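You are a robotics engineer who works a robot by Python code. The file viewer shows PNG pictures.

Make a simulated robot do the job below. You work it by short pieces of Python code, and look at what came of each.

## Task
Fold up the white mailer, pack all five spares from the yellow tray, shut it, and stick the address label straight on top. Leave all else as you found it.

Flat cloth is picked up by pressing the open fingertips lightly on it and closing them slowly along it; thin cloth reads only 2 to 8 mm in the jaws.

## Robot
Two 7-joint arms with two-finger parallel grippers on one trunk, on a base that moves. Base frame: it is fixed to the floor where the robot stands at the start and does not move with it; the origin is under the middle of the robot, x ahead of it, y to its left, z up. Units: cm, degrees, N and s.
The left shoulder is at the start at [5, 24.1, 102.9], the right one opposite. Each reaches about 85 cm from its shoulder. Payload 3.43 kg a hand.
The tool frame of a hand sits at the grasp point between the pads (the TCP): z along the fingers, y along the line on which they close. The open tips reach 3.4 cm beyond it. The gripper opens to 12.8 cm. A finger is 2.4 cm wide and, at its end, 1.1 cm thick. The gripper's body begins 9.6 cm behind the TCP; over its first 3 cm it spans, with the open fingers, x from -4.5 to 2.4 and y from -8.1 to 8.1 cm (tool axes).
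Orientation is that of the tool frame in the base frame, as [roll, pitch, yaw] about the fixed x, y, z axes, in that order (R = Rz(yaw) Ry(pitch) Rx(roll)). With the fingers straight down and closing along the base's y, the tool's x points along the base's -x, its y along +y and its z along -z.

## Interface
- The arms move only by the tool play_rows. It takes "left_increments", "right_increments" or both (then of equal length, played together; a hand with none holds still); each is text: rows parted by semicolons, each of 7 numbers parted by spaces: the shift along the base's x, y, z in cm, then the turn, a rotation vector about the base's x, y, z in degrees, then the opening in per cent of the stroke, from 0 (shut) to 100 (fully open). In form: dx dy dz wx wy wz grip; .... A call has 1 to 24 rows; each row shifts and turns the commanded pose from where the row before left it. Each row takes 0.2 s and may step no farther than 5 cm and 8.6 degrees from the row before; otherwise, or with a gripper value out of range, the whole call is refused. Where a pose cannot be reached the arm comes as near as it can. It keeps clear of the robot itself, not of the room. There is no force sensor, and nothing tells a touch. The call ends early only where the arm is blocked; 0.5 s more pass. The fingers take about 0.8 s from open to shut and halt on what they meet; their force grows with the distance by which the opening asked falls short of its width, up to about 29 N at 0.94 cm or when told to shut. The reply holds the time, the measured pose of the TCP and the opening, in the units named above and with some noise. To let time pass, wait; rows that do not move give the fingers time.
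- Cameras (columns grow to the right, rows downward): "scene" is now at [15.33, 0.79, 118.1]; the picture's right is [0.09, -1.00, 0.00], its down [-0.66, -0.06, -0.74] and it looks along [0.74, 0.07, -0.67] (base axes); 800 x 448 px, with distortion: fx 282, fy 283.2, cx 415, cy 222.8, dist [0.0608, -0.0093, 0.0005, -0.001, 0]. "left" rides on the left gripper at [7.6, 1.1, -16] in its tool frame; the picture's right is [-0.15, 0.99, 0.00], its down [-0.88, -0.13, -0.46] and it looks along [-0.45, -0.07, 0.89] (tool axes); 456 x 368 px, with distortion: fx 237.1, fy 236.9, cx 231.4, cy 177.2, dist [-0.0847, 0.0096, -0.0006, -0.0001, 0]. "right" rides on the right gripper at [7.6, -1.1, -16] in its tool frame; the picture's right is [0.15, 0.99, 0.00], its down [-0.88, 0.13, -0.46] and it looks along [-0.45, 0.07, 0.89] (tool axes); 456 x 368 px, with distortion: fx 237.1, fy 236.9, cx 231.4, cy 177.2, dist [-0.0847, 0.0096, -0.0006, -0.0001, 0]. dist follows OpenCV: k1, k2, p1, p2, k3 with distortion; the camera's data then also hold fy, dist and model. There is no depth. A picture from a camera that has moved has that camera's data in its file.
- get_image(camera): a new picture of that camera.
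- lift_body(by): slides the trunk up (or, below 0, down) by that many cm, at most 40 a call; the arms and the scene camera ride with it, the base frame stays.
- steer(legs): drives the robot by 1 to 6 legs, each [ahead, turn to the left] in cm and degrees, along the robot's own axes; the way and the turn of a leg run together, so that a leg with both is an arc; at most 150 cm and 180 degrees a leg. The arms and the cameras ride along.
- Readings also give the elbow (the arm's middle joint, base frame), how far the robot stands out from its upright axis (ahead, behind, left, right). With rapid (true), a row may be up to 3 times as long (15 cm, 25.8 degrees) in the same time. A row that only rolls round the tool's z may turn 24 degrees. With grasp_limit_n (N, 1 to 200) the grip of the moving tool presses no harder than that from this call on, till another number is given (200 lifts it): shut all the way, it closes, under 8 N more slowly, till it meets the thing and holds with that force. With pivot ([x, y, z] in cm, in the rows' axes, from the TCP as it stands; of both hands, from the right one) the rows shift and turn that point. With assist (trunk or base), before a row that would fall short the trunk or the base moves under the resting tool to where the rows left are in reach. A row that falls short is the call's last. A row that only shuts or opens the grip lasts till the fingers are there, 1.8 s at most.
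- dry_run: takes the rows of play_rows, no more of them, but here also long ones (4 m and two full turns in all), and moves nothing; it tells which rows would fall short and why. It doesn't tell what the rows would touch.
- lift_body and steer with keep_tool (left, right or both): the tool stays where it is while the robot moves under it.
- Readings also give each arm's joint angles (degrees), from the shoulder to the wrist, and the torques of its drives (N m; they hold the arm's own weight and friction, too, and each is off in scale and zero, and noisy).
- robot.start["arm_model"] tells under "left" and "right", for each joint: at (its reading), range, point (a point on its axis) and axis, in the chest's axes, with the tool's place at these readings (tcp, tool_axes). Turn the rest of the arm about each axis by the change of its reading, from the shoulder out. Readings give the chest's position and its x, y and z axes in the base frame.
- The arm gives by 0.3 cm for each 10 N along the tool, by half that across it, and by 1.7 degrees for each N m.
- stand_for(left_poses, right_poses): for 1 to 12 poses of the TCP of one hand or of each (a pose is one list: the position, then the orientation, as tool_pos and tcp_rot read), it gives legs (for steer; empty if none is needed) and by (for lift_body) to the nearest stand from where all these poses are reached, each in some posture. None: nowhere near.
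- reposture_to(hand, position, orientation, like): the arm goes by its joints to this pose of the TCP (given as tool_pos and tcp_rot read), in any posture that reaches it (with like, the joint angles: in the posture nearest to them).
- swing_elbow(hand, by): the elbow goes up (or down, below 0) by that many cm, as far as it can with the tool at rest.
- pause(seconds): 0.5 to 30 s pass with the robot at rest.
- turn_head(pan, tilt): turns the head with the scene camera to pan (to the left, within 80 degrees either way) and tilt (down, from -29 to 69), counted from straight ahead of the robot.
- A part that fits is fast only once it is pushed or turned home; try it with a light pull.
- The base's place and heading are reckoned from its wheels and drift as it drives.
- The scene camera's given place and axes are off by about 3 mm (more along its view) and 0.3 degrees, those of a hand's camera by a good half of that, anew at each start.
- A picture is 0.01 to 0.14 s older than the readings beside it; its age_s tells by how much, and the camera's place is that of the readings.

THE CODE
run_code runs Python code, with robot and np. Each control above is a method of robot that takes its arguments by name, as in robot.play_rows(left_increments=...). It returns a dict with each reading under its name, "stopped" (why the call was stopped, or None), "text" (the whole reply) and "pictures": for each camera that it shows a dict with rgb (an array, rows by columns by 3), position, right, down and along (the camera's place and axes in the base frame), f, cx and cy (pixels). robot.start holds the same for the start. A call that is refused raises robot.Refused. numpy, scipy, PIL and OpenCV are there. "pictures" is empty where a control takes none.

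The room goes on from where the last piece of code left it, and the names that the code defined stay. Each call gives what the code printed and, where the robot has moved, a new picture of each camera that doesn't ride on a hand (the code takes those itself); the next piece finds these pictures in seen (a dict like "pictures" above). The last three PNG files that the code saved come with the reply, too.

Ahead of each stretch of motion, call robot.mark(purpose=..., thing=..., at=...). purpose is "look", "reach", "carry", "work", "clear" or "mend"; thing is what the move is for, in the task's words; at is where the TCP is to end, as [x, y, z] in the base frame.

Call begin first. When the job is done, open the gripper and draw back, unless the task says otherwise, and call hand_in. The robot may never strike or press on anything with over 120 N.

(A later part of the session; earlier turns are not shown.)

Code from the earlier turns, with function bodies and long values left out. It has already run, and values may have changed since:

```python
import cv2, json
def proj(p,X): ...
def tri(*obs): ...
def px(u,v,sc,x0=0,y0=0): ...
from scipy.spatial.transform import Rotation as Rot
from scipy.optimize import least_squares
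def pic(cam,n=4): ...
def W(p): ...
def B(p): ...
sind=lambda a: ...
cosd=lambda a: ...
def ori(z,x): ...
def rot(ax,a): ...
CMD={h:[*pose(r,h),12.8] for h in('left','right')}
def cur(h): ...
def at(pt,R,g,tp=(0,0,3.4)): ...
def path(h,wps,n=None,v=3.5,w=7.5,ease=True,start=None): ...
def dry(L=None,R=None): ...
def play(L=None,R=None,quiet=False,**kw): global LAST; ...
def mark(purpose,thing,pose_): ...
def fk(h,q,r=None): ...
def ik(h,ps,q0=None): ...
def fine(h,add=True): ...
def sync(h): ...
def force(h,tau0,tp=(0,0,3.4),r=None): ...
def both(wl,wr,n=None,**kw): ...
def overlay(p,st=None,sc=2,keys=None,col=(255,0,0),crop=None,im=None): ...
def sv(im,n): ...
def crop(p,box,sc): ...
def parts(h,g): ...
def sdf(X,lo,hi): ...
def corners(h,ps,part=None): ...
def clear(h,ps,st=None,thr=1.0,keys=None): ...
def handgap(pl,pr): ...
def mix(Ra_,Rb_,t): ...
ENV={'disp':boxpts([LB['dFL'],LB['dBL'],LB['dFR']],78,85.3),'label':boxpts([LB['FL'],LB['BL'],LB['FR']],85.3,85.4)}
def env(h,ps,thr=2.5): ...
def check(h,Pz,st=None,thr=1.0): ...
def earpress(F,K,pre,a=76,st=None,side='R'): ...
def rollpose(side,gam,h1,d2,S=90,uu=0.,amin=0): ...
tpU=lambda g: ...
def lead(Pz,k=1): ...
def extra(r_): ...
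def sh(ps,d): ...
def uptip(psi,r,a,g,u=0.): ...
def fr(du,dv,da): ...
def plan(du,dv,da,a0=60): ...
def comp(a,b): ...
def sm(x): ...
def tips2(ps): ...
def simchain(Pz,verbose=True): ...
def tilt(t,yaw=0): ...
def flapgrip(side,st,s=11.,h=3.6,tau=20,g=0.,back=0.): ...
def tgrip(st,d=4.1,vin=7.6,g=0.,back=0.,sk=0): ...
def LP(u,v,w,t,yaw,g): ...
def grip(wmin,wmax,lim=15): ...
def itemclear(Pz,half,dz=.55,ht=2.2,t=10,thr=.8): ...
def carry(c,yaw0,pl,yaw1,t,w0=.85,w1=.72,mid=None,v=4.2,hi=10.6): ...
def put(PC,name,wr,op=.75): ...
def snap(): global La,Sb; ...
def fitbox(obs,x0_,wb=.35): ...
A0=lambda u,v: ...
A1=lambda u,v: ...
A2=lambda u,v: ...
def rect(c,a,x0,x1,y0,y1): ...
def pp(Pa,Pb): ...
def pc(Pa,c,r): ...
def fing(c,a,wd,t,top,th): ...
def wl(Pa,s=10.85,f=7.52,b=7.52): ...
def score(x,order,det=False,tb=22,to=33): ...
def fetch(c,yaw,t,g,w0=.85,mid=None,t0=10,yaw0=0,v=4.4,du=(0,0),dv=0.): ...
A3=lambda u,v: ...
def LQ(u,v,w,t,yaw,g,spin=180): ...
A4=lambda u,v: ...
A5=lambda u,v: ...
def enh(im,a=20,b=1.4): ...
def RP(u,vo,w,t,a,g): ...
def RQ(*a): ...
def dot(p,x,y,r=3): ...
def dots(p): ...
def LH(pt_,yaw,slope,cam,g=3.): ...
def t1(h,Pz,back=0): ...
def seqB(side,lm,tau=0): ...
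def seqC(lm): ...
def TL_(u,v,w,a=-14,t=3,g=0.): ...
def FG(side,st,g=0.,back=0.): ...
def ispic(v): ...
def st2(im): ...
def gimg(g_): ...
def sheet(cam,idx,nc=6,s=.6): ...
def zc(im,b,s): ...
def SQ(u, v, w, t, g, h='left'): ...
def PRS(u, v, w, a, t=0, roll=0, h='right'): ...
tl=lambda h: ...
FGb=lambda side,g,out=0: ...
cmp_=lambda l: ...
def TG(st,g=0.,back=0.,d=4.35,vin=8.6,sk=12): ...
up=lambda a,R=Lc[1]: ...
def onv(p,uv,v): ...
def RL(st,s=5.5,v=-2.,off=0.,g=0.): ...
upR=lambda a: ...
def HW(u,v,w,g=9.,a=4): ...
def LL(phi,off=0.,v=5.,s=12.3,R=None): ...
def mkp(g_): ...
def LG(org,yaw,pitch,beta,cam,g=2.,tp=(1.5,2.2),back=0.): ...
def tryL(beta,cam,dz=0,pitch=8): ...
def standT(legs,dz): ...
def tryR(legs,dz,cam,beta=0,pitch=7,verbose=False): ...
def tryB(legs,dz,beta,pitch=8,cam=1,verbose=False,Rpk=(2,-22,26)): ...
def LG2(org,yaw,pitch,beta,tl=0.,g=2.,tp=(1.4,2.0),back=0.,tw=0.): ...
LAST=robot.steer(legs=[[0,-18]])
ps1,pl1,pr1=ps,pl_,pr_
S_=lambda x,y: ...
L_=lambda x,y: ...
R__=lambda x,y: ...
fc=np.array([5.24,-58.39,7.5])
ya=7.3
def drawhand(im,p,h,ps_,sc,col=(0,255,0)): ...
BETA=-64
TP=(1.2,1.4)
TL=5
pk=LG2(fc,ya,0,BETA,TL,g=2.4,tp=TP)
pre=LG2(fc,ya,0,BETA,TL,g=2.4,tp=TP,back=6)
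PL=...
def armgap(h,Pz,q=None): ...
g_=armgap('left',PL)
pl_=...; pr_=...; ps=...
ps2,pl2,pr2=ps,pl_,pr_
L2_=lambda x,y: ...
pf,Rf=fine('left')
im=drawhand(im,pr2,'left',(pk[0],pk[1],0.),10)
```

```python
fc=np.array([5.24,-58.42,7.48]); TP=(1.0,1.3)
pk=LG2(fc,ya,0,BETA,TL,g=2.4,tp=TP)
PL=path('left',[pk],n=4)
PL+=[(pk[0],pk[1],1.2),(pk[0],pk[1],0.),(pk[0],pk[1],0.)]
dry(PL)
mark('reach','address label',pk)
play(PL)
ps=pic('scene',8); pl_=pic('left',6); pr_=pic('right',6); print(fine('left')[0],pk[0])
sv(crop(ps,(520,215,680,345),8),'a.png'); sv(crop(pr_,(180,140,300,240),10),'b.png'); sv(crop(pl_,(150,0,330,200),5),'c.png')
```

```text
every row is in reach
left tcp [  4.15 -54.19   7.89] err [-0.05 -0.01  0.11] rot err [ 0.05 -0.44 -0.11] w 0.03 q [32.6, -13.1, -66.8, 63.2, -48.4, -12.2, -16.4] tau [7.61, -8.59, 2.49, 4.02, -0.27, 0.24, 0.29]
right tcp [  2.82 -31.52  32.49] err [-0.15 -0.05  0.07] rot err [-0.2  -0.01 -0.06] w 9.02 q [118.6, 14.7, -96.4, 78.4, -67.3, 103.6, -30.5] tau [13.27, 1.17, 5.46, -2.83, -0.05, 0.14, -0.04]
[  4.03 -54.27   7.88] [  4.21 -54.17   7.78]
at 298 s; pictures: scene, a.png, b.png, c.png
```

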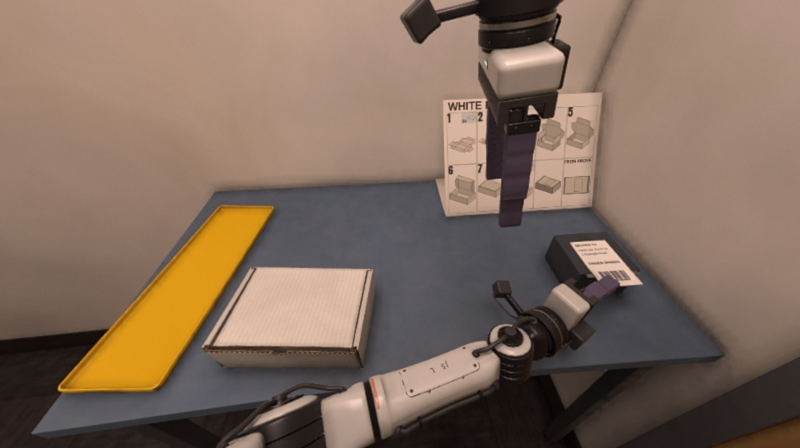

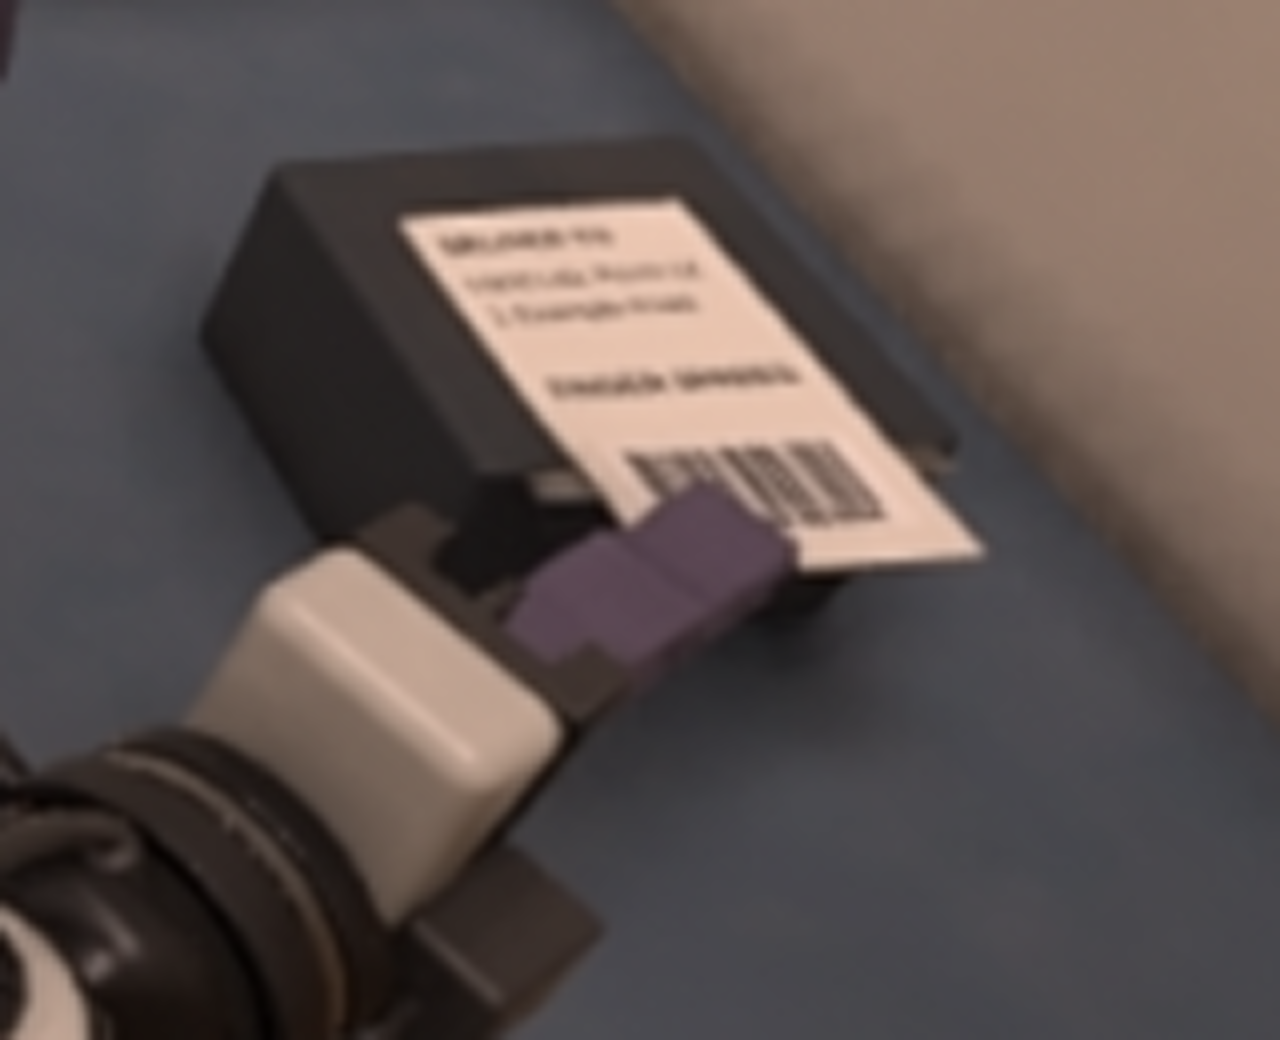

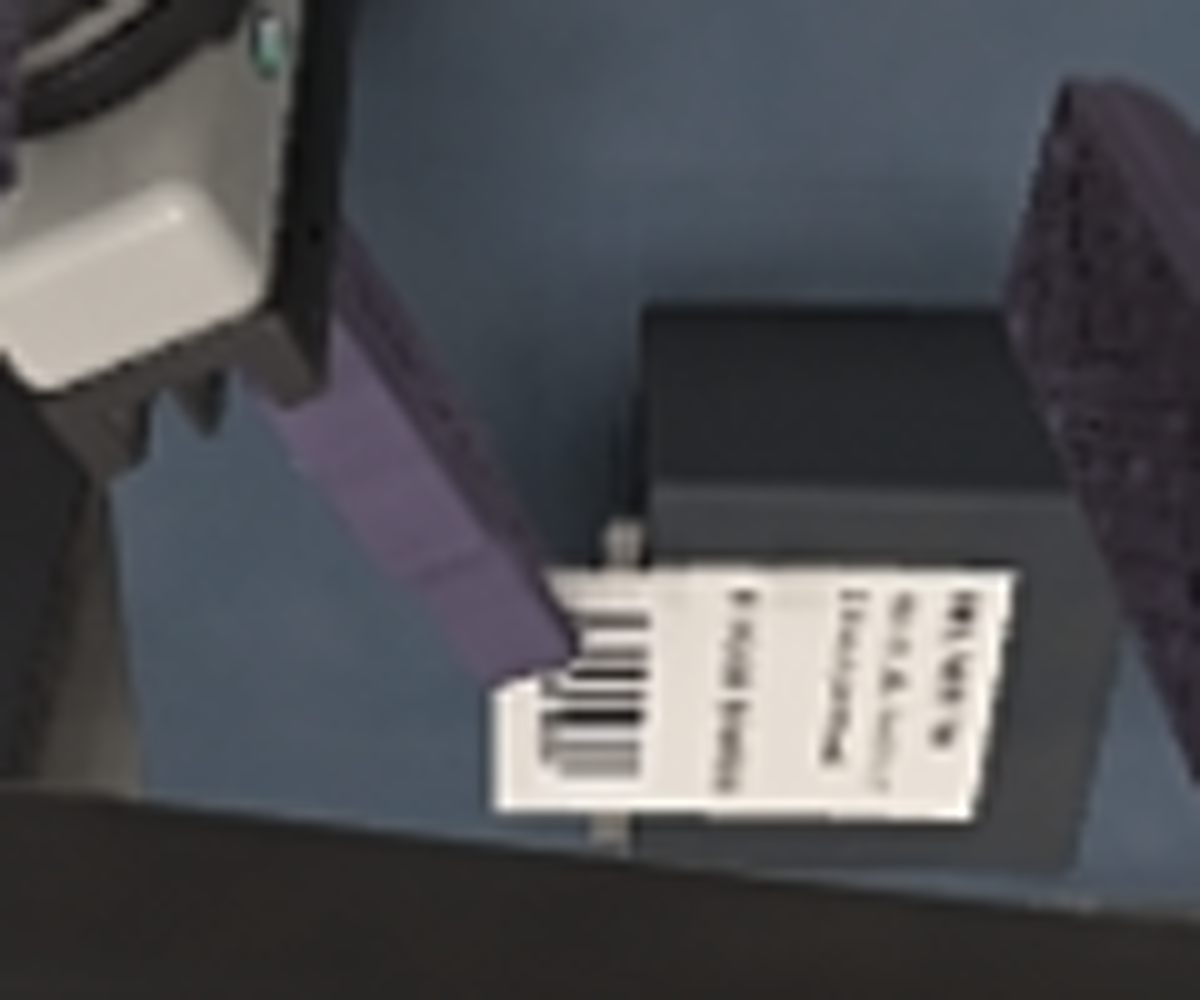

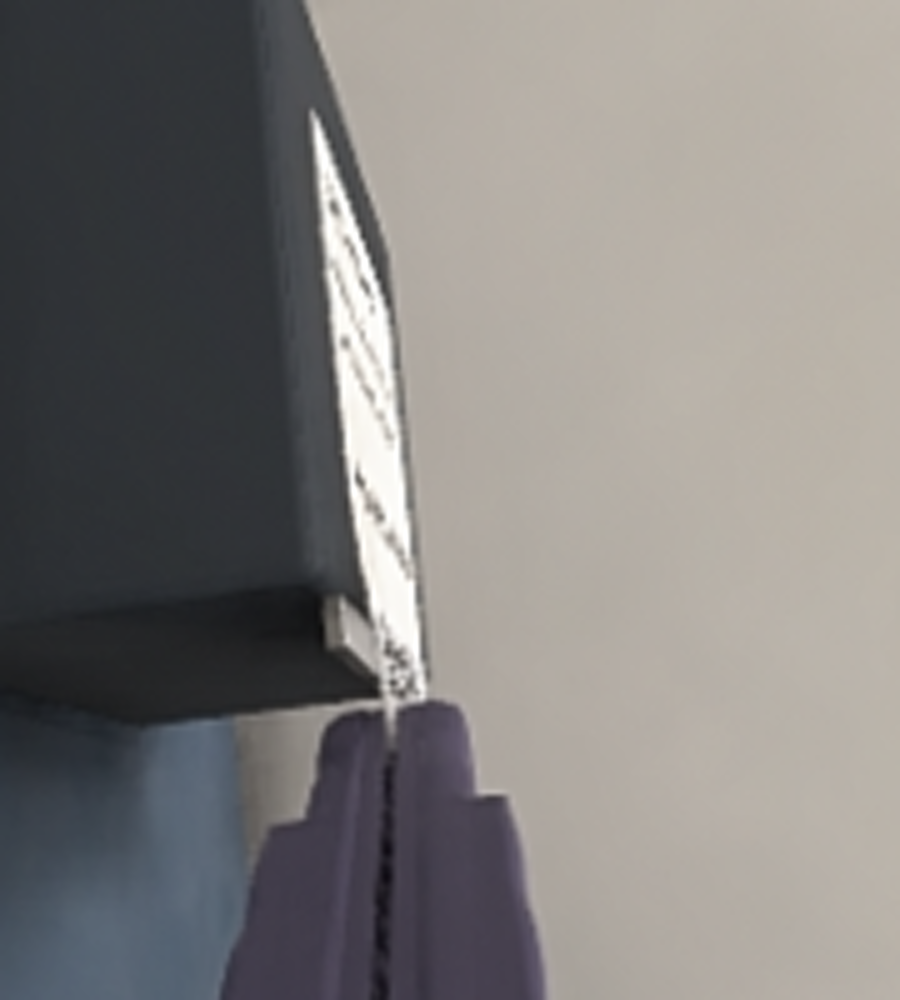

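```python
pk0=(pk[0],pk[1],0.); al=np.array([cosd(ya),sind(ya),0])
PL=[sh(pk0,al*a+[0,0,h_]) for a,h_ in((0,.4),(.05,1.0),(.15,1.8),(.25,2.7),(.2,3.7),(0,4.7),(-.3,5.6),(-.6,6.2))]
dry(PL); tauL0=np.array(LAST['left_joint torques'])
mark('work','address label',PL[-1])
play(PL)
ps=pic('scene',8); pl_=pic('left',6); pr_=pic('right',6); print(fine('left')[0],PL[-1][0],force('left',tauL0))
sv(crop(ps,(520,195,680,325),8),'a.png'); sv(crop(pr_,(170,150,300,250),10),'b.png'); sv(crop(pl_,(100,0,330,200),5),'c.png')
```

```text
every row is in reach
left tcp [  3.74 -54.37  13.94] err [ 0.12 -0.12 -0.04] rot err [ 0.28 -0.06 -0.11] w 0.03 q [43.8, -8.9, -76.5, 74.5, -28.2, -24.8, -21.4] tau [10.56, -8.29, 4.65, 4.1, -0.53, 0.42, 0.2]
right tcp [  2.83 -31.52  32.5 ] err [-0.14 -0.05  0.08] rot err [-0.2  -0.01 -0.06] w 9.02 q [118.6, 14.7, -96.4, 78.4, -67.3, 103.6, -30.5] tau [12.97, 0.83, 5.49, -2.95, -0.07, 0.1, 0.0]
[  3.59 -54.29  13.87] [  3.61 -54.25  13.98] [-3.85  1.42 -3.15]
at 300 s; pictures: scene, a.png, b.png, c.png
```

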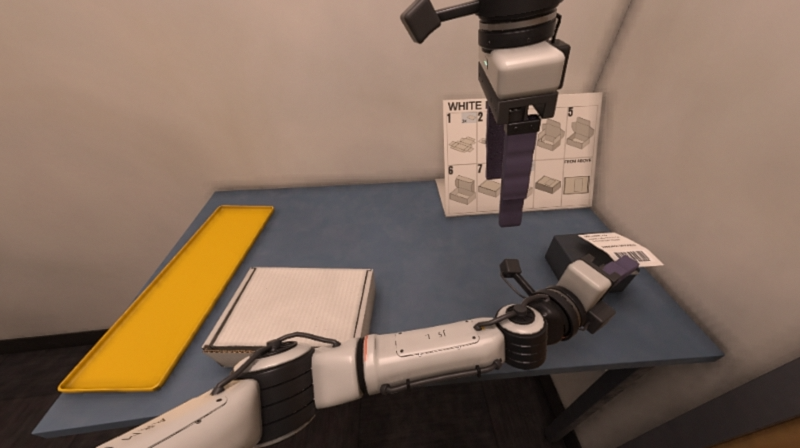

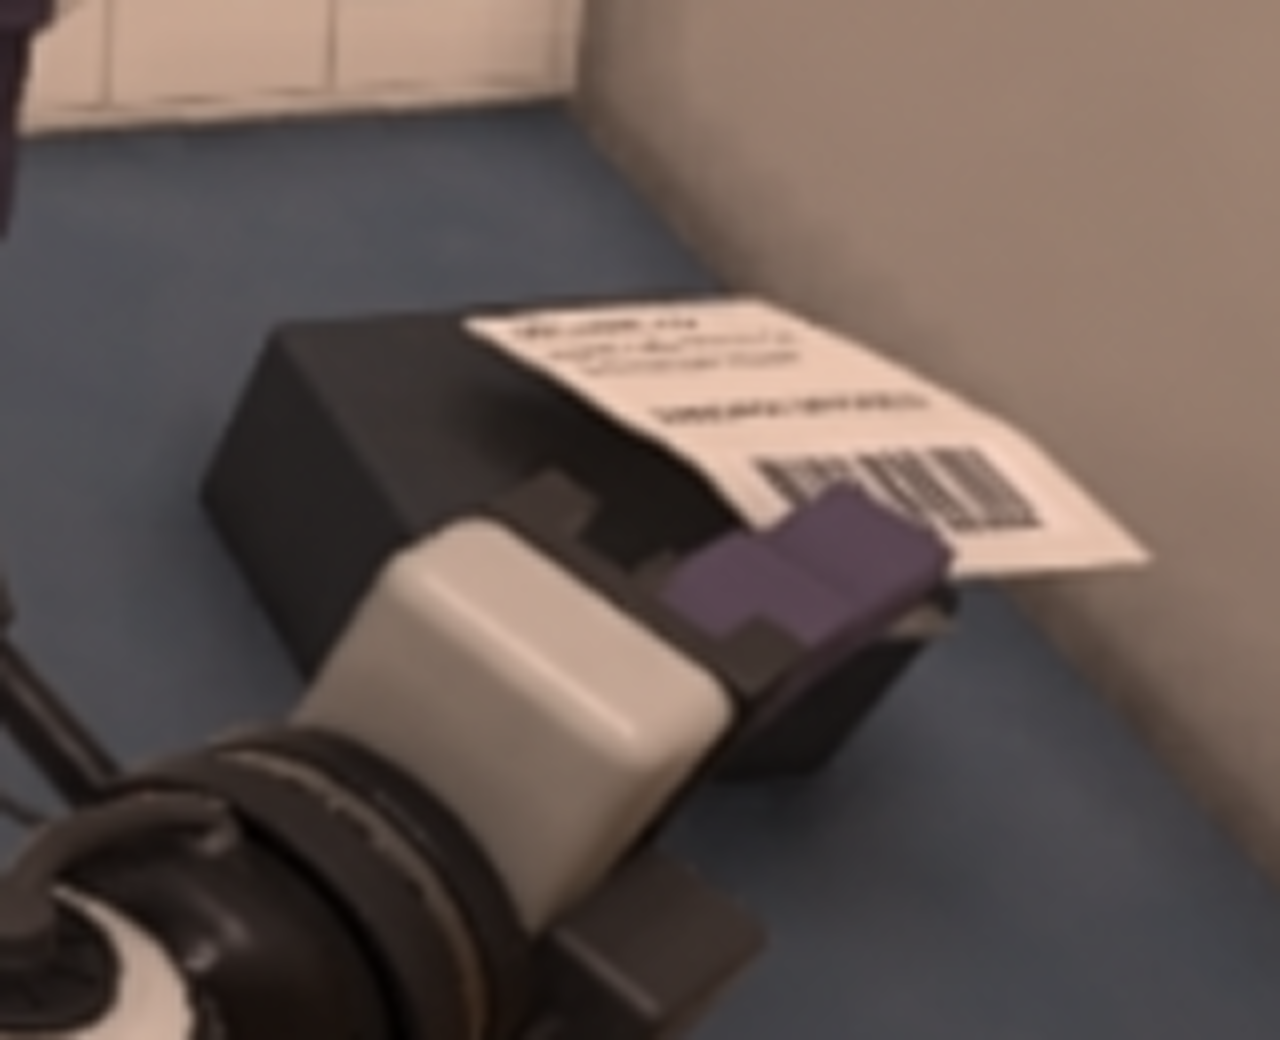

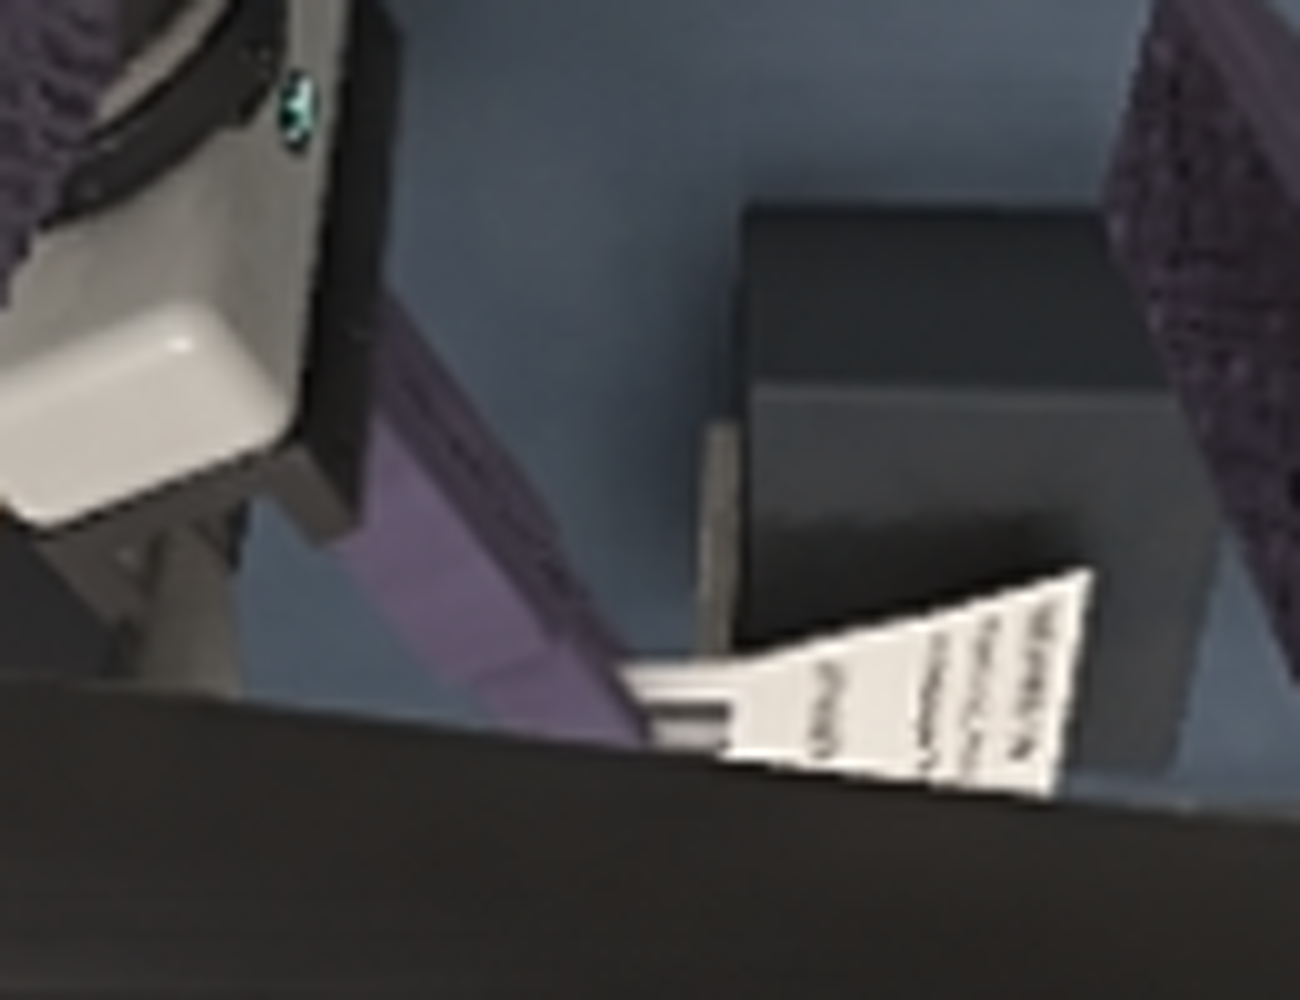

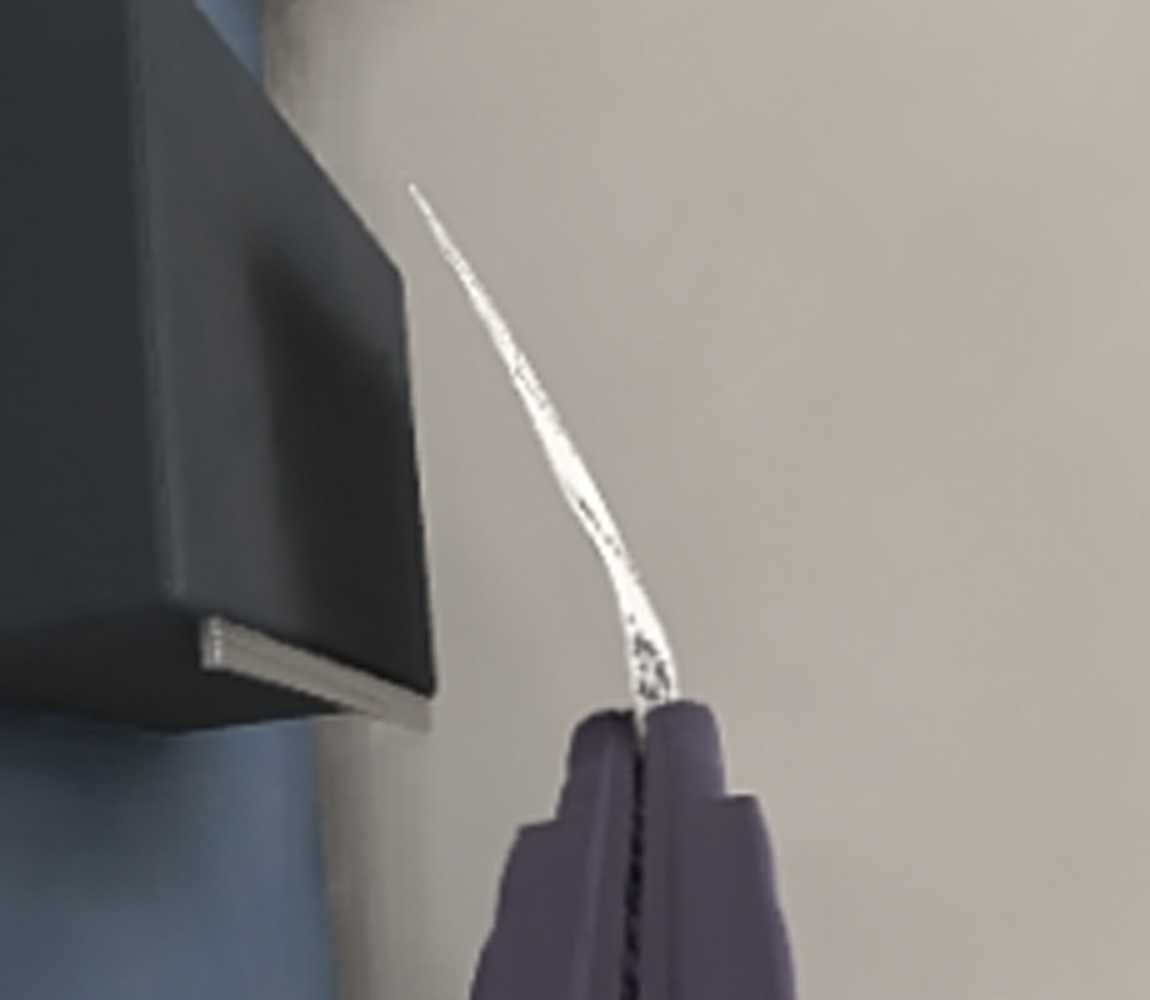

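```python
ps3,pl3,pr3=ps,pl_,pr_
S3=lambda x,y:(ps3,px(x,y,8,520,195)); R3=lambda x,y:(pr3,px(x,y,10,170,150)); L3=lambda x,y:(pl3,px(x,y,5,100,0))
hp,hR=fine('left')
obsL=[(S3(462,322),'BL'),(R3(1094,568),'BL'),(L3(409,183),'BL'),(S3(762,297),'BR'),(S3(1157,557),'FR'),(S3(1005,415),'HR'),(S3(697,460),'HL'),(R3(745,660),'HL'),(L3(615,585),'HL')]
LL,LWd=11.45,7.6
def labpts(x,hp,hR):
    """x: rotvec(3 deg) + shift(3) of the held segment in the hand's nominal label frame, bend1, bend2"""
    R0=hR@RLH; o=hp+hR@OLH
    R1=R0@Rot.from_rotvec(np.radians(x[:3])).as_matrix(); o=o+R0@x[3:6]; s=LL/3; out={}
    for nm,b in(('F',0),('H',x[6]),('G',x[7]),('B',0)):
        out[nm+'L']=o+R1@[0,LWd/2,0]; out[nm+'R']=o-R1@[0,LWd/2,0]; R1=R1@rot((0,1,0),b); o=o+R1@[s,0,0]
    return out
RLH=pk[1].T@rot((0,0,1),ya); OLH=pk[1].T@(fc-pk[0])
def fitlab(obsL,hp,hR,x0=None,wt=(.01,.01,.01,.05,.05,.3,.001,.01)):
    x0=np.array([0,0,0,0,0,0,20,3.]) if x0 is None else x0
    def f_(x):
        Q=labpts(x,hp,hR); out=[]
        for (p,uv),k in obsL: X_=W(Q[k]); out+=list((proj(p,X_)[0]-uv)*np.linalg.norm(X_-p['position'])/p['f'])
        return np.r_[out,(x-x0)*np.array(wt)]
    s_=least_squares(f_,x0); print(s_.x.round(2),np.linalg.norm(s_.fun[:-8].reshape(-1,2),axis=1).round(2)); return s_.x
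xl=fitlab(obsL,hp,hR); Q=labpts(xl,hp,hR)
for k in Q: print(k,Q[k].round(2))
print(B(tri(S3(462,322),R3(1094,568),L3(409,183))[0]))
def drawlab(im,p,Q,sc,col=(255,0,0)):
    for a,b in(('FL','FR'),('HL','HR'),('GL','GR'),('BL','BR'),('FL','HL'),('HL','GL'),('GL','BL'),('FR','HR'),('HR','GR'),('GR','BR')):
        cv2.polylines(im,[np.round(((proj(p,W([Q[a],Q[b]]))+.5)*sc-.5)*16).astype(np.int32)],False,col,1,cv2.LINE_AA,4)
    return im
sv(drawlab(crop(ps3,(0,0,800,448),8),ps3,Q,8)[1750:2250,4500:5400],'a.png'); sv(drawlab(crop(pl3,(0,0,456,368),6),pl3,Q,6)[150:1050,950:1600],'b.png')
```

```text
[ 0.11 -0.07  1.04  0.14 -0.21 -0.04 10.41 21.4 ] [0.18 0.42 0.23 0.3  0.06 0.46 0.36 0.12 0.22]
FL [  4.25 -54.97  13.54]
FR [  5.36 -62.49  13.49]
HL [  8.02 -54.41  13.56]
HR [  9.13 -61.93  13.51]
GL [ 11.74 -53.86  12.88]
GR [ 12.85 -61.38  12.83]
BL [ 14.95 -53.37  10.88]
BR [ 16.06 -60.89  10.84]
[ 15.11 -53.43  10.81]
at 300 s; pictures: a.png, b.png
```

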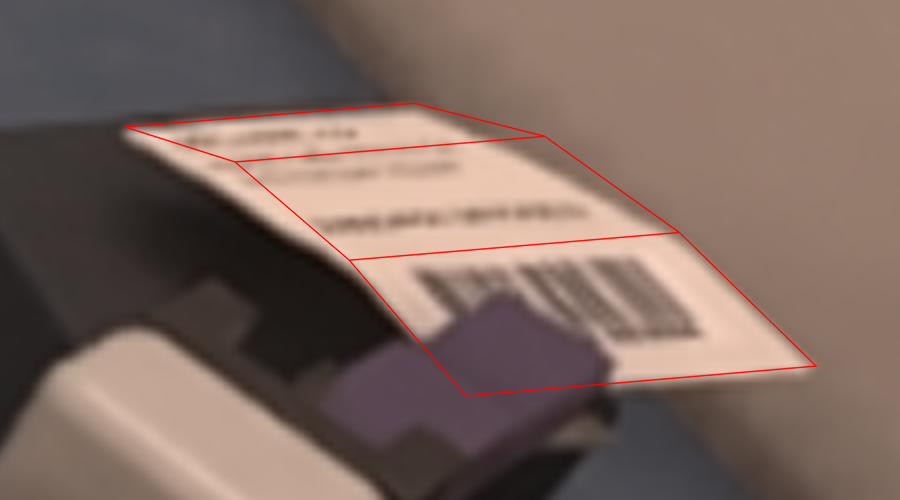

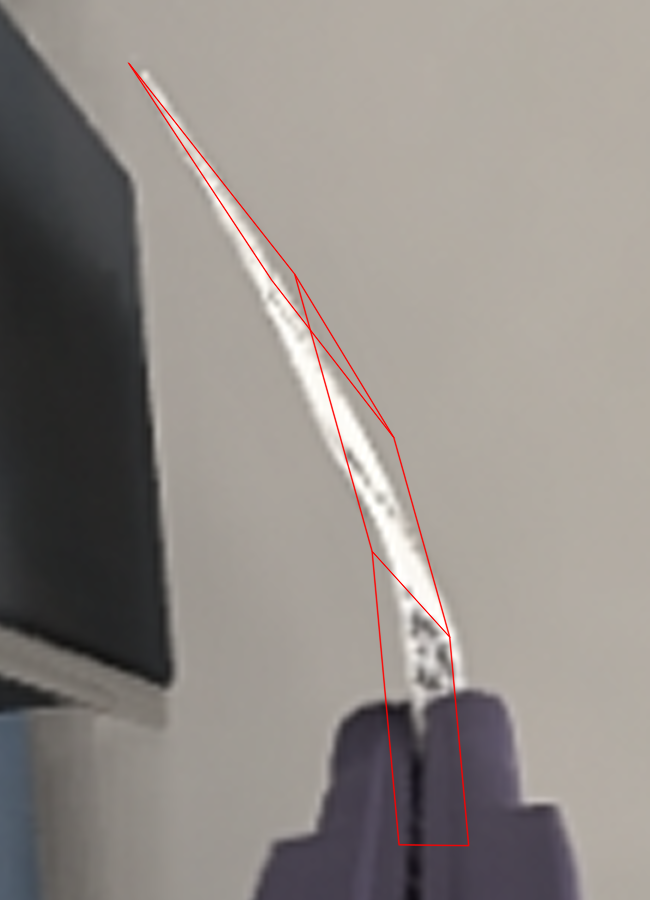

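```python
WL=7.55   # lid top near its front
def LP(u0,v0,w0,pitch,tw=2.,yaw=-1.0,g=0.,back=0.):
    return LG2((u0,v0,w0),yaw,pitch,BETA,0,g=g,tp=TP,back=back,tw=tw)
def RP(u,v,w,g=4.1,a=0.):
    return at((u,v,w),rot((0,1,0),-a)@ori((0,0,-1),(-1,0,0)),g)
for p_,w0 in((10,9.3),(14,9.4),(18,9.55)):
    pl=LP(-5.5,0,w0,p_); print(p_,clear('left',pl,thr=2.0),env('left',pl,4),'hinge h',round(w0-3.82*sind(p_)-7.4,2),'gap',handgap(pl,RP(4.2,0,7.3)))
pl=LP(-5.5,0,9.4,14)
hov=LP(-5.5,0,12.8,3)
Lc=cur('left'); Rc0=cur('right')
wl=[at((-1,-42,15.5),mix(Lc[1],hov[1],.25),0.),at((-5,-16,15),mix(Lc[1],hov[1],.75),0.),hov]
wr=[at((5,-20,28),mix(Rc0[1],RP(0,0,0)[1],.5),6.),RP(4.4,-1,16)]
PL,PR=both(wl,wr)
print(len(PL),[handgap(a,b) for a,b in zip(PL,PR)]); check('left',PL,thr=2.5); print(armgap('left',PL+[pl]))
dry(PL+[pl,pl,LP(-5.5,0,9.8,14,back=6)],PR+[RP(4.4,0,10),RP(4.4,0,7),RP(-4.4,0,7)])
for h,Pz in(('left',PL+[pl]),('right',PR+[RP(4.4,0,7),RP(-4.4,0,7)])):
    q=None
    for i,p_ in enumerate(Pz):
        q,e=ik(h,p_,q)
        if i%3==0 or i>=len(Pz)-2: print(h,i,q.round(0),round(e,1),fk(h,q)[2][3].round(0),fk(h,q)[2][5].round(0))
```

```text
10 {'f-:F': 0.96, 'f+:lid': 1.38, 'f-:lid': 0.27, 'f-:T': 0.52, 'f-:eFL': 1.25, 'f-:SL': 0.94, 'f-:PL': 0.86, 'f-:IL': 0.98, 'f-:DL': 1.29} {} hinge h 1.24 gap 6.2
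14 {'f-:F': 1.22, 'f+:lid': 1.34, 'f-:lid': 0.28, 'f-:T': 0.71, 'f-:eFL': 1.54, 'f-:SL': 1.23, 'f-:PL': 1.12, 'f-:IL': 1.24, 'f-:DL': 1.5} {} hinge h 1.08 gap 6.2
18 {'f-:F': 1.51, 'f+:lid': 1.35, 'f-:lid': 0.29, 'f-:T': 0.94, 'f-:eFL': 1.87, 'f-:SL': 1.56, 'f-:PL': 1.42, 'f-:IL': 1.55, 'f-:DL': 1.74} {} hinge h 0.97 gap 6.1
19 [9.0, 7.7, 7.5, 7.6, 7.7, 8.0, 8.5, 9.5, 10.8, 12.1, 12.4, 11.7, 10.9, 10.2, 9.6, 9.1, 8.5, 7.4, 6.9]
left 9 {'body:F': 2.42}
left 10 {'body:F': 1.94, 'body:lid': 2.38, 'body:T': 2.41, 'body:eFR': 2.26, 'body:SR': 2.19, 'body:PR': 2.2, 'body:IR': 2.29}
left 11 {'body:F': 1.86, 'body:lid': 2.44, 'body:T': 2.43}
left 12 {'body:F': 1.74, 'body:lid': 2.39, 'body:T': 2.38}
left 13 {'body:F': 1.58, 'body:lid': 2.22, 'body:T': 2.21}
left 14 {'body:F': 1.2, 'body:lid': 1.98, 'body:T': 1.96}
left 15 {'body:F': 0.74, 'body:lid': 1.69, 'body:T': 1.66, 'body:eFL': 2.43}
left 16 {'body:F': 0.18, 'body:lid': 1.42, 'body:T': 1.37, 'body:eFL': 1.19, 'body:SL': 1.58, 'body:PL': 1.82, 'body:IL': 1.84, 'body:DL': 2.41}
left 17 {'body:F': 0.84, 'body:lid': 2.21, 'body:eFL': 0.83, 'body:SL': 0.93, 'body:PL': 1.22, 'body:IL': 1.71}
left 18 {'body:F': 2.25, 'body:eFL': 2.24, 'body:SL': 2.33}
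([3.5, 3.4, 3.7, 3.9, 4.5, 5.5, 6.3, 6.5, 6.7, 6.8, 6.9, 6.8, 6.7, 6.4, 6.1, 6.5, 7.7, 9.5, 10.6, 9.9], array([-42.,  65.,  11., 107., -19.,  50., -14.]), array([-42.,  32.,  26.]))
right hand would fall short: row 14, 15, 16, 17, 18, 19, 20, 21, 22 (row 14: the arm would meet the robot's body; short by 1.2 cm and 2.0 degrees; no clear posture reaches the last pose from here; it does with the tool turned by [29.0, 6.0, 0.0] degrees about the base axes; with assist the robot looks for a place from which the rows are in reach)
left 0 [ 44.  -6. -77.  80. -27. -27. -22.] 0.0 [-16.  -4.  15.] [-10. -33.  16.]
left 3 [ 41.  12. -80. 106. -23. -33. -24.] 0.0 [-16.   6.  14.] [-14. -24.  17.]
left 6 [ 37.  31. -78. 122. -25. -29. -22.] 0.0 [-19.  16.  15.] [-16. -14.  18.]
left 9 [ 25.  52. -67. 132. -32. -15. -15.] 0.0 [-26.  25.  19.] [-17.  -3.  17.]
left 12 [-12.  62. -27. 132. -30.  10. -16.] 0.0 [-36.  30.  22.] [-17.   7.  17.]
left 15 [-39.  63.   6. 123. -21.  34. -21.] 0.0 [-42.  31.  25.] [-17.  17.  16.]
left 18 [-44.  61.  17. 110. -20.  52. -21.] 0.0 [-43.  31.  25.] [-16.  26.  14.]
left 19 [-42.  65.  11. 107. -19.  50. -14.] 0.0 [-42.  32.  26.] [-15.  26.  13.]
right 0 [120.  13. -98.  77. -66. 102. -34.] 0.0 [-14. -52.  52.] [  3. -28.  56.]
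right 3 [ 121.    8. -100.   72.  -64.   99.  -50.] 0.0 [-13. -49.  52.] [  4. -25.  56.]
right 6 [ 120.    1. -101.   65.  -62.   97.  -65.] 0.0 [-13. -46.  52.] [  4. -21.  55.]
right 9 [ 119.   -7. -101.   58.  -62.   96.  -80.] 0.0 [-13. -42.  51.] [  4. -17.  55.]
right 12 [ 115.  -16. -100.   48.  -63.   95.  -95.] 0.0 [-13. -37.  49.] [  4. -12.  52.]
right 15 [ 104.  -23.  -90.   42.  -78.   95. -106.] 8.6 [-12. -33.  44.] [ 3. -8. 47.]
right 18 [  98.  -23.  -90.   48.  -83.   87. -113.] 32.0 [-12. -33.  41.] [ 2. -6. 43.]
right 19 [  86.  -23.  -90.   49.  -95.   82. -112.] 36.6 [-11. -33.  35.] [ 1. -6. 34.]
right 20 [ 85. -23. -90.  63. -96.  86. -98.] 22.9 [-12. -33.  34.] [-5. -4. 34.]
at 300 s; pictures: scene
```

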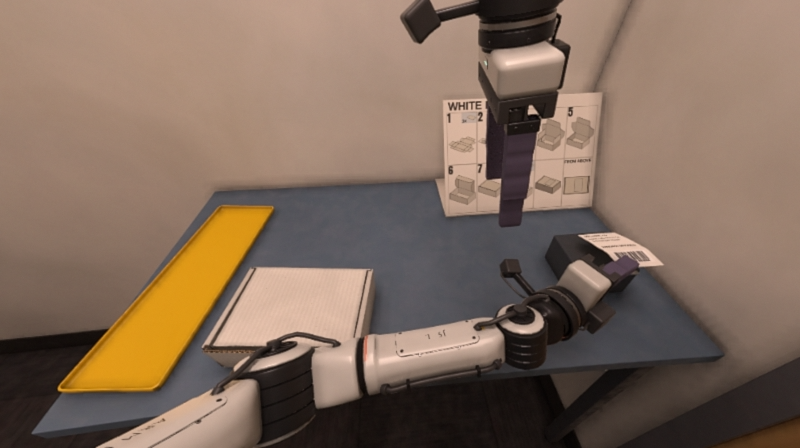

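```python
hov=LP(-5.5,0,13.2,3); pl=LP(-5.5,0,9.4,14)
for t_ in (10,14,18,22):
    f,stn,fi=standT([[0,t_]],0)
    Rr=rot((0,0,1),t_); L0=(fi(Lc[0]),Rr@Lc[1],0.); R0_=(fi(Rc0[0]),Rr@Rc0[1],9.)
    wl=[at((3,-25,17),mix(L0[1],hov[1],.4),0.),at((-3.5,-4,16.3),mix(L0[1],hov[1],.9),0.),hov]
    wr=[RP(4.4,-1,17)]
    a=path('left',wl,start=L0); b=path('right',wr,start=R0_,n=len(a)); a=path('left',wl,start=L0,n=len(b))
    A_=a+[pl,pl,LP(-5.5,0,9.9,14,back=6),sh(LP(-5.5,0,9.9,14,back=9),(0,0,8))]; B_=b+[RP(4.4,0,10),RP(4.4,0,7),RP(4.4,0,7),RP(-4.4,0,7)]
    print(t_,len(a),min(handgap(x,y) for x,y in zip(A_,B_))); check('left',a,thr=1.5)
    dry([f(p_) for p_ in A_],[f(p_) for p_ in B_])
    for h,Pz in(('left',A_),('right',B_)):
        q=None
        for i,p_ in enumerate(Pz):
            q,e=ik(h,f(p_),q)
            if i in(0,5,10,len(Pz)-3): print('   ',h,i,q.round(0),round(e,1),fi(fk(h,q)[2][3]).round(0),fi(fk(h,q)[2][5]).round(0))
print({k:(B(v).min(0).round(0),B(v).max(0).round(0)) for k,v in ENV.items()})
```

```text
10 17 1.6
left 15 {'body:F': 1.24, 'body:eFL': 1.33, 'body:SL': 1.19, 'body:PL': 1.37}
right hand would fall short: row 16, 17, 18, 19, 20, 21 (row 16: the arm would meet the robot's body; short by 1.6 cm and 5.0 degrees; no clear posture reaches the last pose from here; it does with the base 10.0 cm ahead and 0.0 to the left and the trunk moved by -15.0; it does with the tool turned by [10.0, 11.0, 0.0] degrees about the base axes; with assist the robot looks for a place from which the rows are in reach)
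    left 0 [ 44.  -5. -77.  79. -26. -26. -22.] 0.0 [-19.   1.  15.] [ -8. -27.  16.]
    left 5 [ 47.  28. -79. 113. -17. -23. -22.] 0.0 [-21.  18.  18.] [-12. -10.  19.]
    left 10 [ 33.  59. -63. 123. -16.   6. -19.] 0.0 [-34.  30.  23.] [-14.   8.  19.]
    left 18 [ 17.  75. -53. 102.  -6.  47. -21.] 0.0 [-40.  33.  28.] [-15.  26.  13.]
    right 0 [119.  13. -98.  77. -66. 102. -33.] 0.0 [ -9. -47.  52.] [  4. -19.  55.]
    right 5 [ 117.    3. -101.   71.  -66.   94.  -56.] 0.0 [ -8. -41.  51.] [  3. -14.  52.]
    right 10 [ 111.   -8. -101.   59.  -67.   91.  -82.] 0.0 [ -8. -35.  48.] [ 4. -8. 48.]
    right 18 [  86.  -23.  -90.   37.  -93.   87. -114.] 4.6 [-10. -28.  35.] [ 4. -1. 34.]
14 16 2.3
left 14 {'body:F': 1.24, 'body:eFL': 1.33, 'body:SL': 1.19, 'body:PL': 1.36}
every row is in reach
    left 0 [ 44.  -5. -77.  80. -26. -26. -22.] 0.0 [-20.   3.  15.] [ -8. -24.  16.]
    left 5 [ 47.  29. -80. 114. -16. -22. -22.] 0.0 [-24.  20.  18.] [-13.  -7.  19.]
    left 10 [ 36.  60. -66. 121. -13.  12. -20.] 0.0 [-37.  31.  24.] [-15.  11.  19.]
    left 17 [ 31.  70. -64.  99.  -9.  47. -18.] 0.0 [-41.  33.  27.] [-15.  26.  13.]
    right 0 [119.  13. -98.  77. -66. 102. -33.] 0.0 [ -7. -44.  52.] [  3. -16.  55.]
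    right 5 [ 116.    5. -101.   72.  -66.   94.  -57.] 0.0 [ -7. -39.  50.] [  3. -11.  52.]
    right 10 [ 110.   -5. -102.   61.  -68.   90.  -84.] 0.0 [ -7. -34.  47.] [ 4. -6. 48.]
    right 17 [  92.  -19. -104.   41.  -77.   82. -111.] 0.0 [ -8. -27.  38.] [ 4. -0. 34.]
18 15 3.0
left 13 {'body:F': 1.24, 'body:eFL': 1.32, 'body:SL': 1.18, 'body:PL': 1.36}
every row is in reach
    left 0 [ 44.  -5. -78.  80. -26. -26. -22.] 0.0 [-22.   4.  15.] [ -8. -22.  16.]
    left 5 [ 48.  30. -81. 115. -15. -20. -22.] 0.0 [-27.  22.  18.] [-14.  -5.  19.]
    left 10 [ 42.  60. -71. 117. -11.  19. -21.] 0.0 [-39.  32.  25.] [-16.  14.  18.]
    left 16 [ 41.  66. -73.  96. -11.  48. -15.] 0.0 [-41.  33.  26.] [-15.  26.  13.]
    right 0 [119.  14. -98.  77. -66. 102. -34.] 0.0 [ -5. -42.  52.] [  3. -13.  55.]
    right 5 [ 116.    6. -102.   72.  -66.   94.  -59.] 0.0 [ -5. -38.  50.] [ 3. -9. 51.]
    right 10 [ 110.   -2. -102.   63.  -69.   90.  -85.] 0.0 [ -5. -33.  47.] [ 4. -4. 47.]
    right 16 [  94.  -12. -105.   50.  -76.   80. -106.] 0.0 [ -6. -28.  39.] [ 4. -0. 34.]
22 15 3.0
left 13 {'body:F': 1.26, 'body:eFL': 1.34, 'body:SL': 1.22, 'body:PL': 1.4}
every row is in reach
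    left 0 [ 44.  -5. -78.  80. -26. -26. -22.] 0.0 [-24.   6.  15.] [ -8. -20.  16.]
    left 5 [ 49.  27. -82. 115. -15. -20. -22.] 0.0 [-29.  22.  18.] [-16.  -5.  19.]
    left 10 [ 48.  56. -76. 114. -11.  20. -20.] 0.0 [-40.  32.  25.] [-16.  14.  18.]
    left 16 [ 49.  60. -80.  93. -11.  49. -14.] 0.0 [-42.  32.  26.] [-15.  26.  13.]
    right 0 [119.  14. -98.  78. -66. 102. -33.] 0.0 [ -4. -39.  52.] [  2. -10.  55.]
    right 5 [ 116.    8. -102.   74.  -67.   94.  -58.] 0.0 [ -4. -36.  50.] [ 3. -7. 51.]
    right 10 [ 110.    3. -102.   67.  -69.   89.  -83.] 0.0 [ -4. -33.  47.] [ 4. -4. 47.]
    right 16 [  95.   -5. -106.   58.  -76.   79. -102.] 0.0 [ -3. -29.  39.] [ 4. -0. 34.]
{'disp': (array([  8., -64.,   0.]), array([ 20., -51.,   7.])), 'label': (array([  5., -62.,   7.]), array([ 17., -53.,   7.])), 'card': (array([ 33., -70.,   0.]), array([ 47., -27.,  30.]))}
at 300 s; pictures: scene
```

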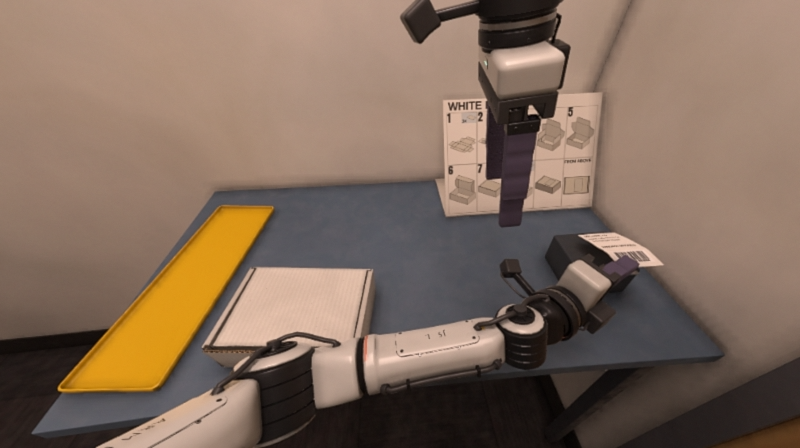

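```python
mark('carry','address label',hov)
LAST=robot.steer(legs=[[0,18]])
print(LAST['stopped'],LAST['robot x, y, heading'],LAST['left_width'])
sync('left'); sync('right'); CMD['left'][2]=0.; print(cur('left')[0],cur('right')[0],B(LAST['left_elbow']))
ps=pic('scene',10); pl_=pic('left',6); pr_=pic('right',6)
ps4,pl4,pr4=ps,pl_,pr_
hp,hR=fine('left'); Q=labpts(xl,hp,hR)
sv(drawlab(overlay(ps,None,4,keys=['lid','F','SL','SR']),ps,Q,4)[800:1600,1100:2700],'a.png'); sv(np.hstack([crop(pl_,(0,0,456,368),2),crop(pr_,(0,0,456,368),2)]),'b.png')
```

```text
None [7.06, 0.12, 26.0] 0.03
[ 11.61 -38.12  13.98] [  4.03 -16.97  32.41] [-22.08   2.42  15.56]
at 301 s; pictures: scene, a.png, b.png
```

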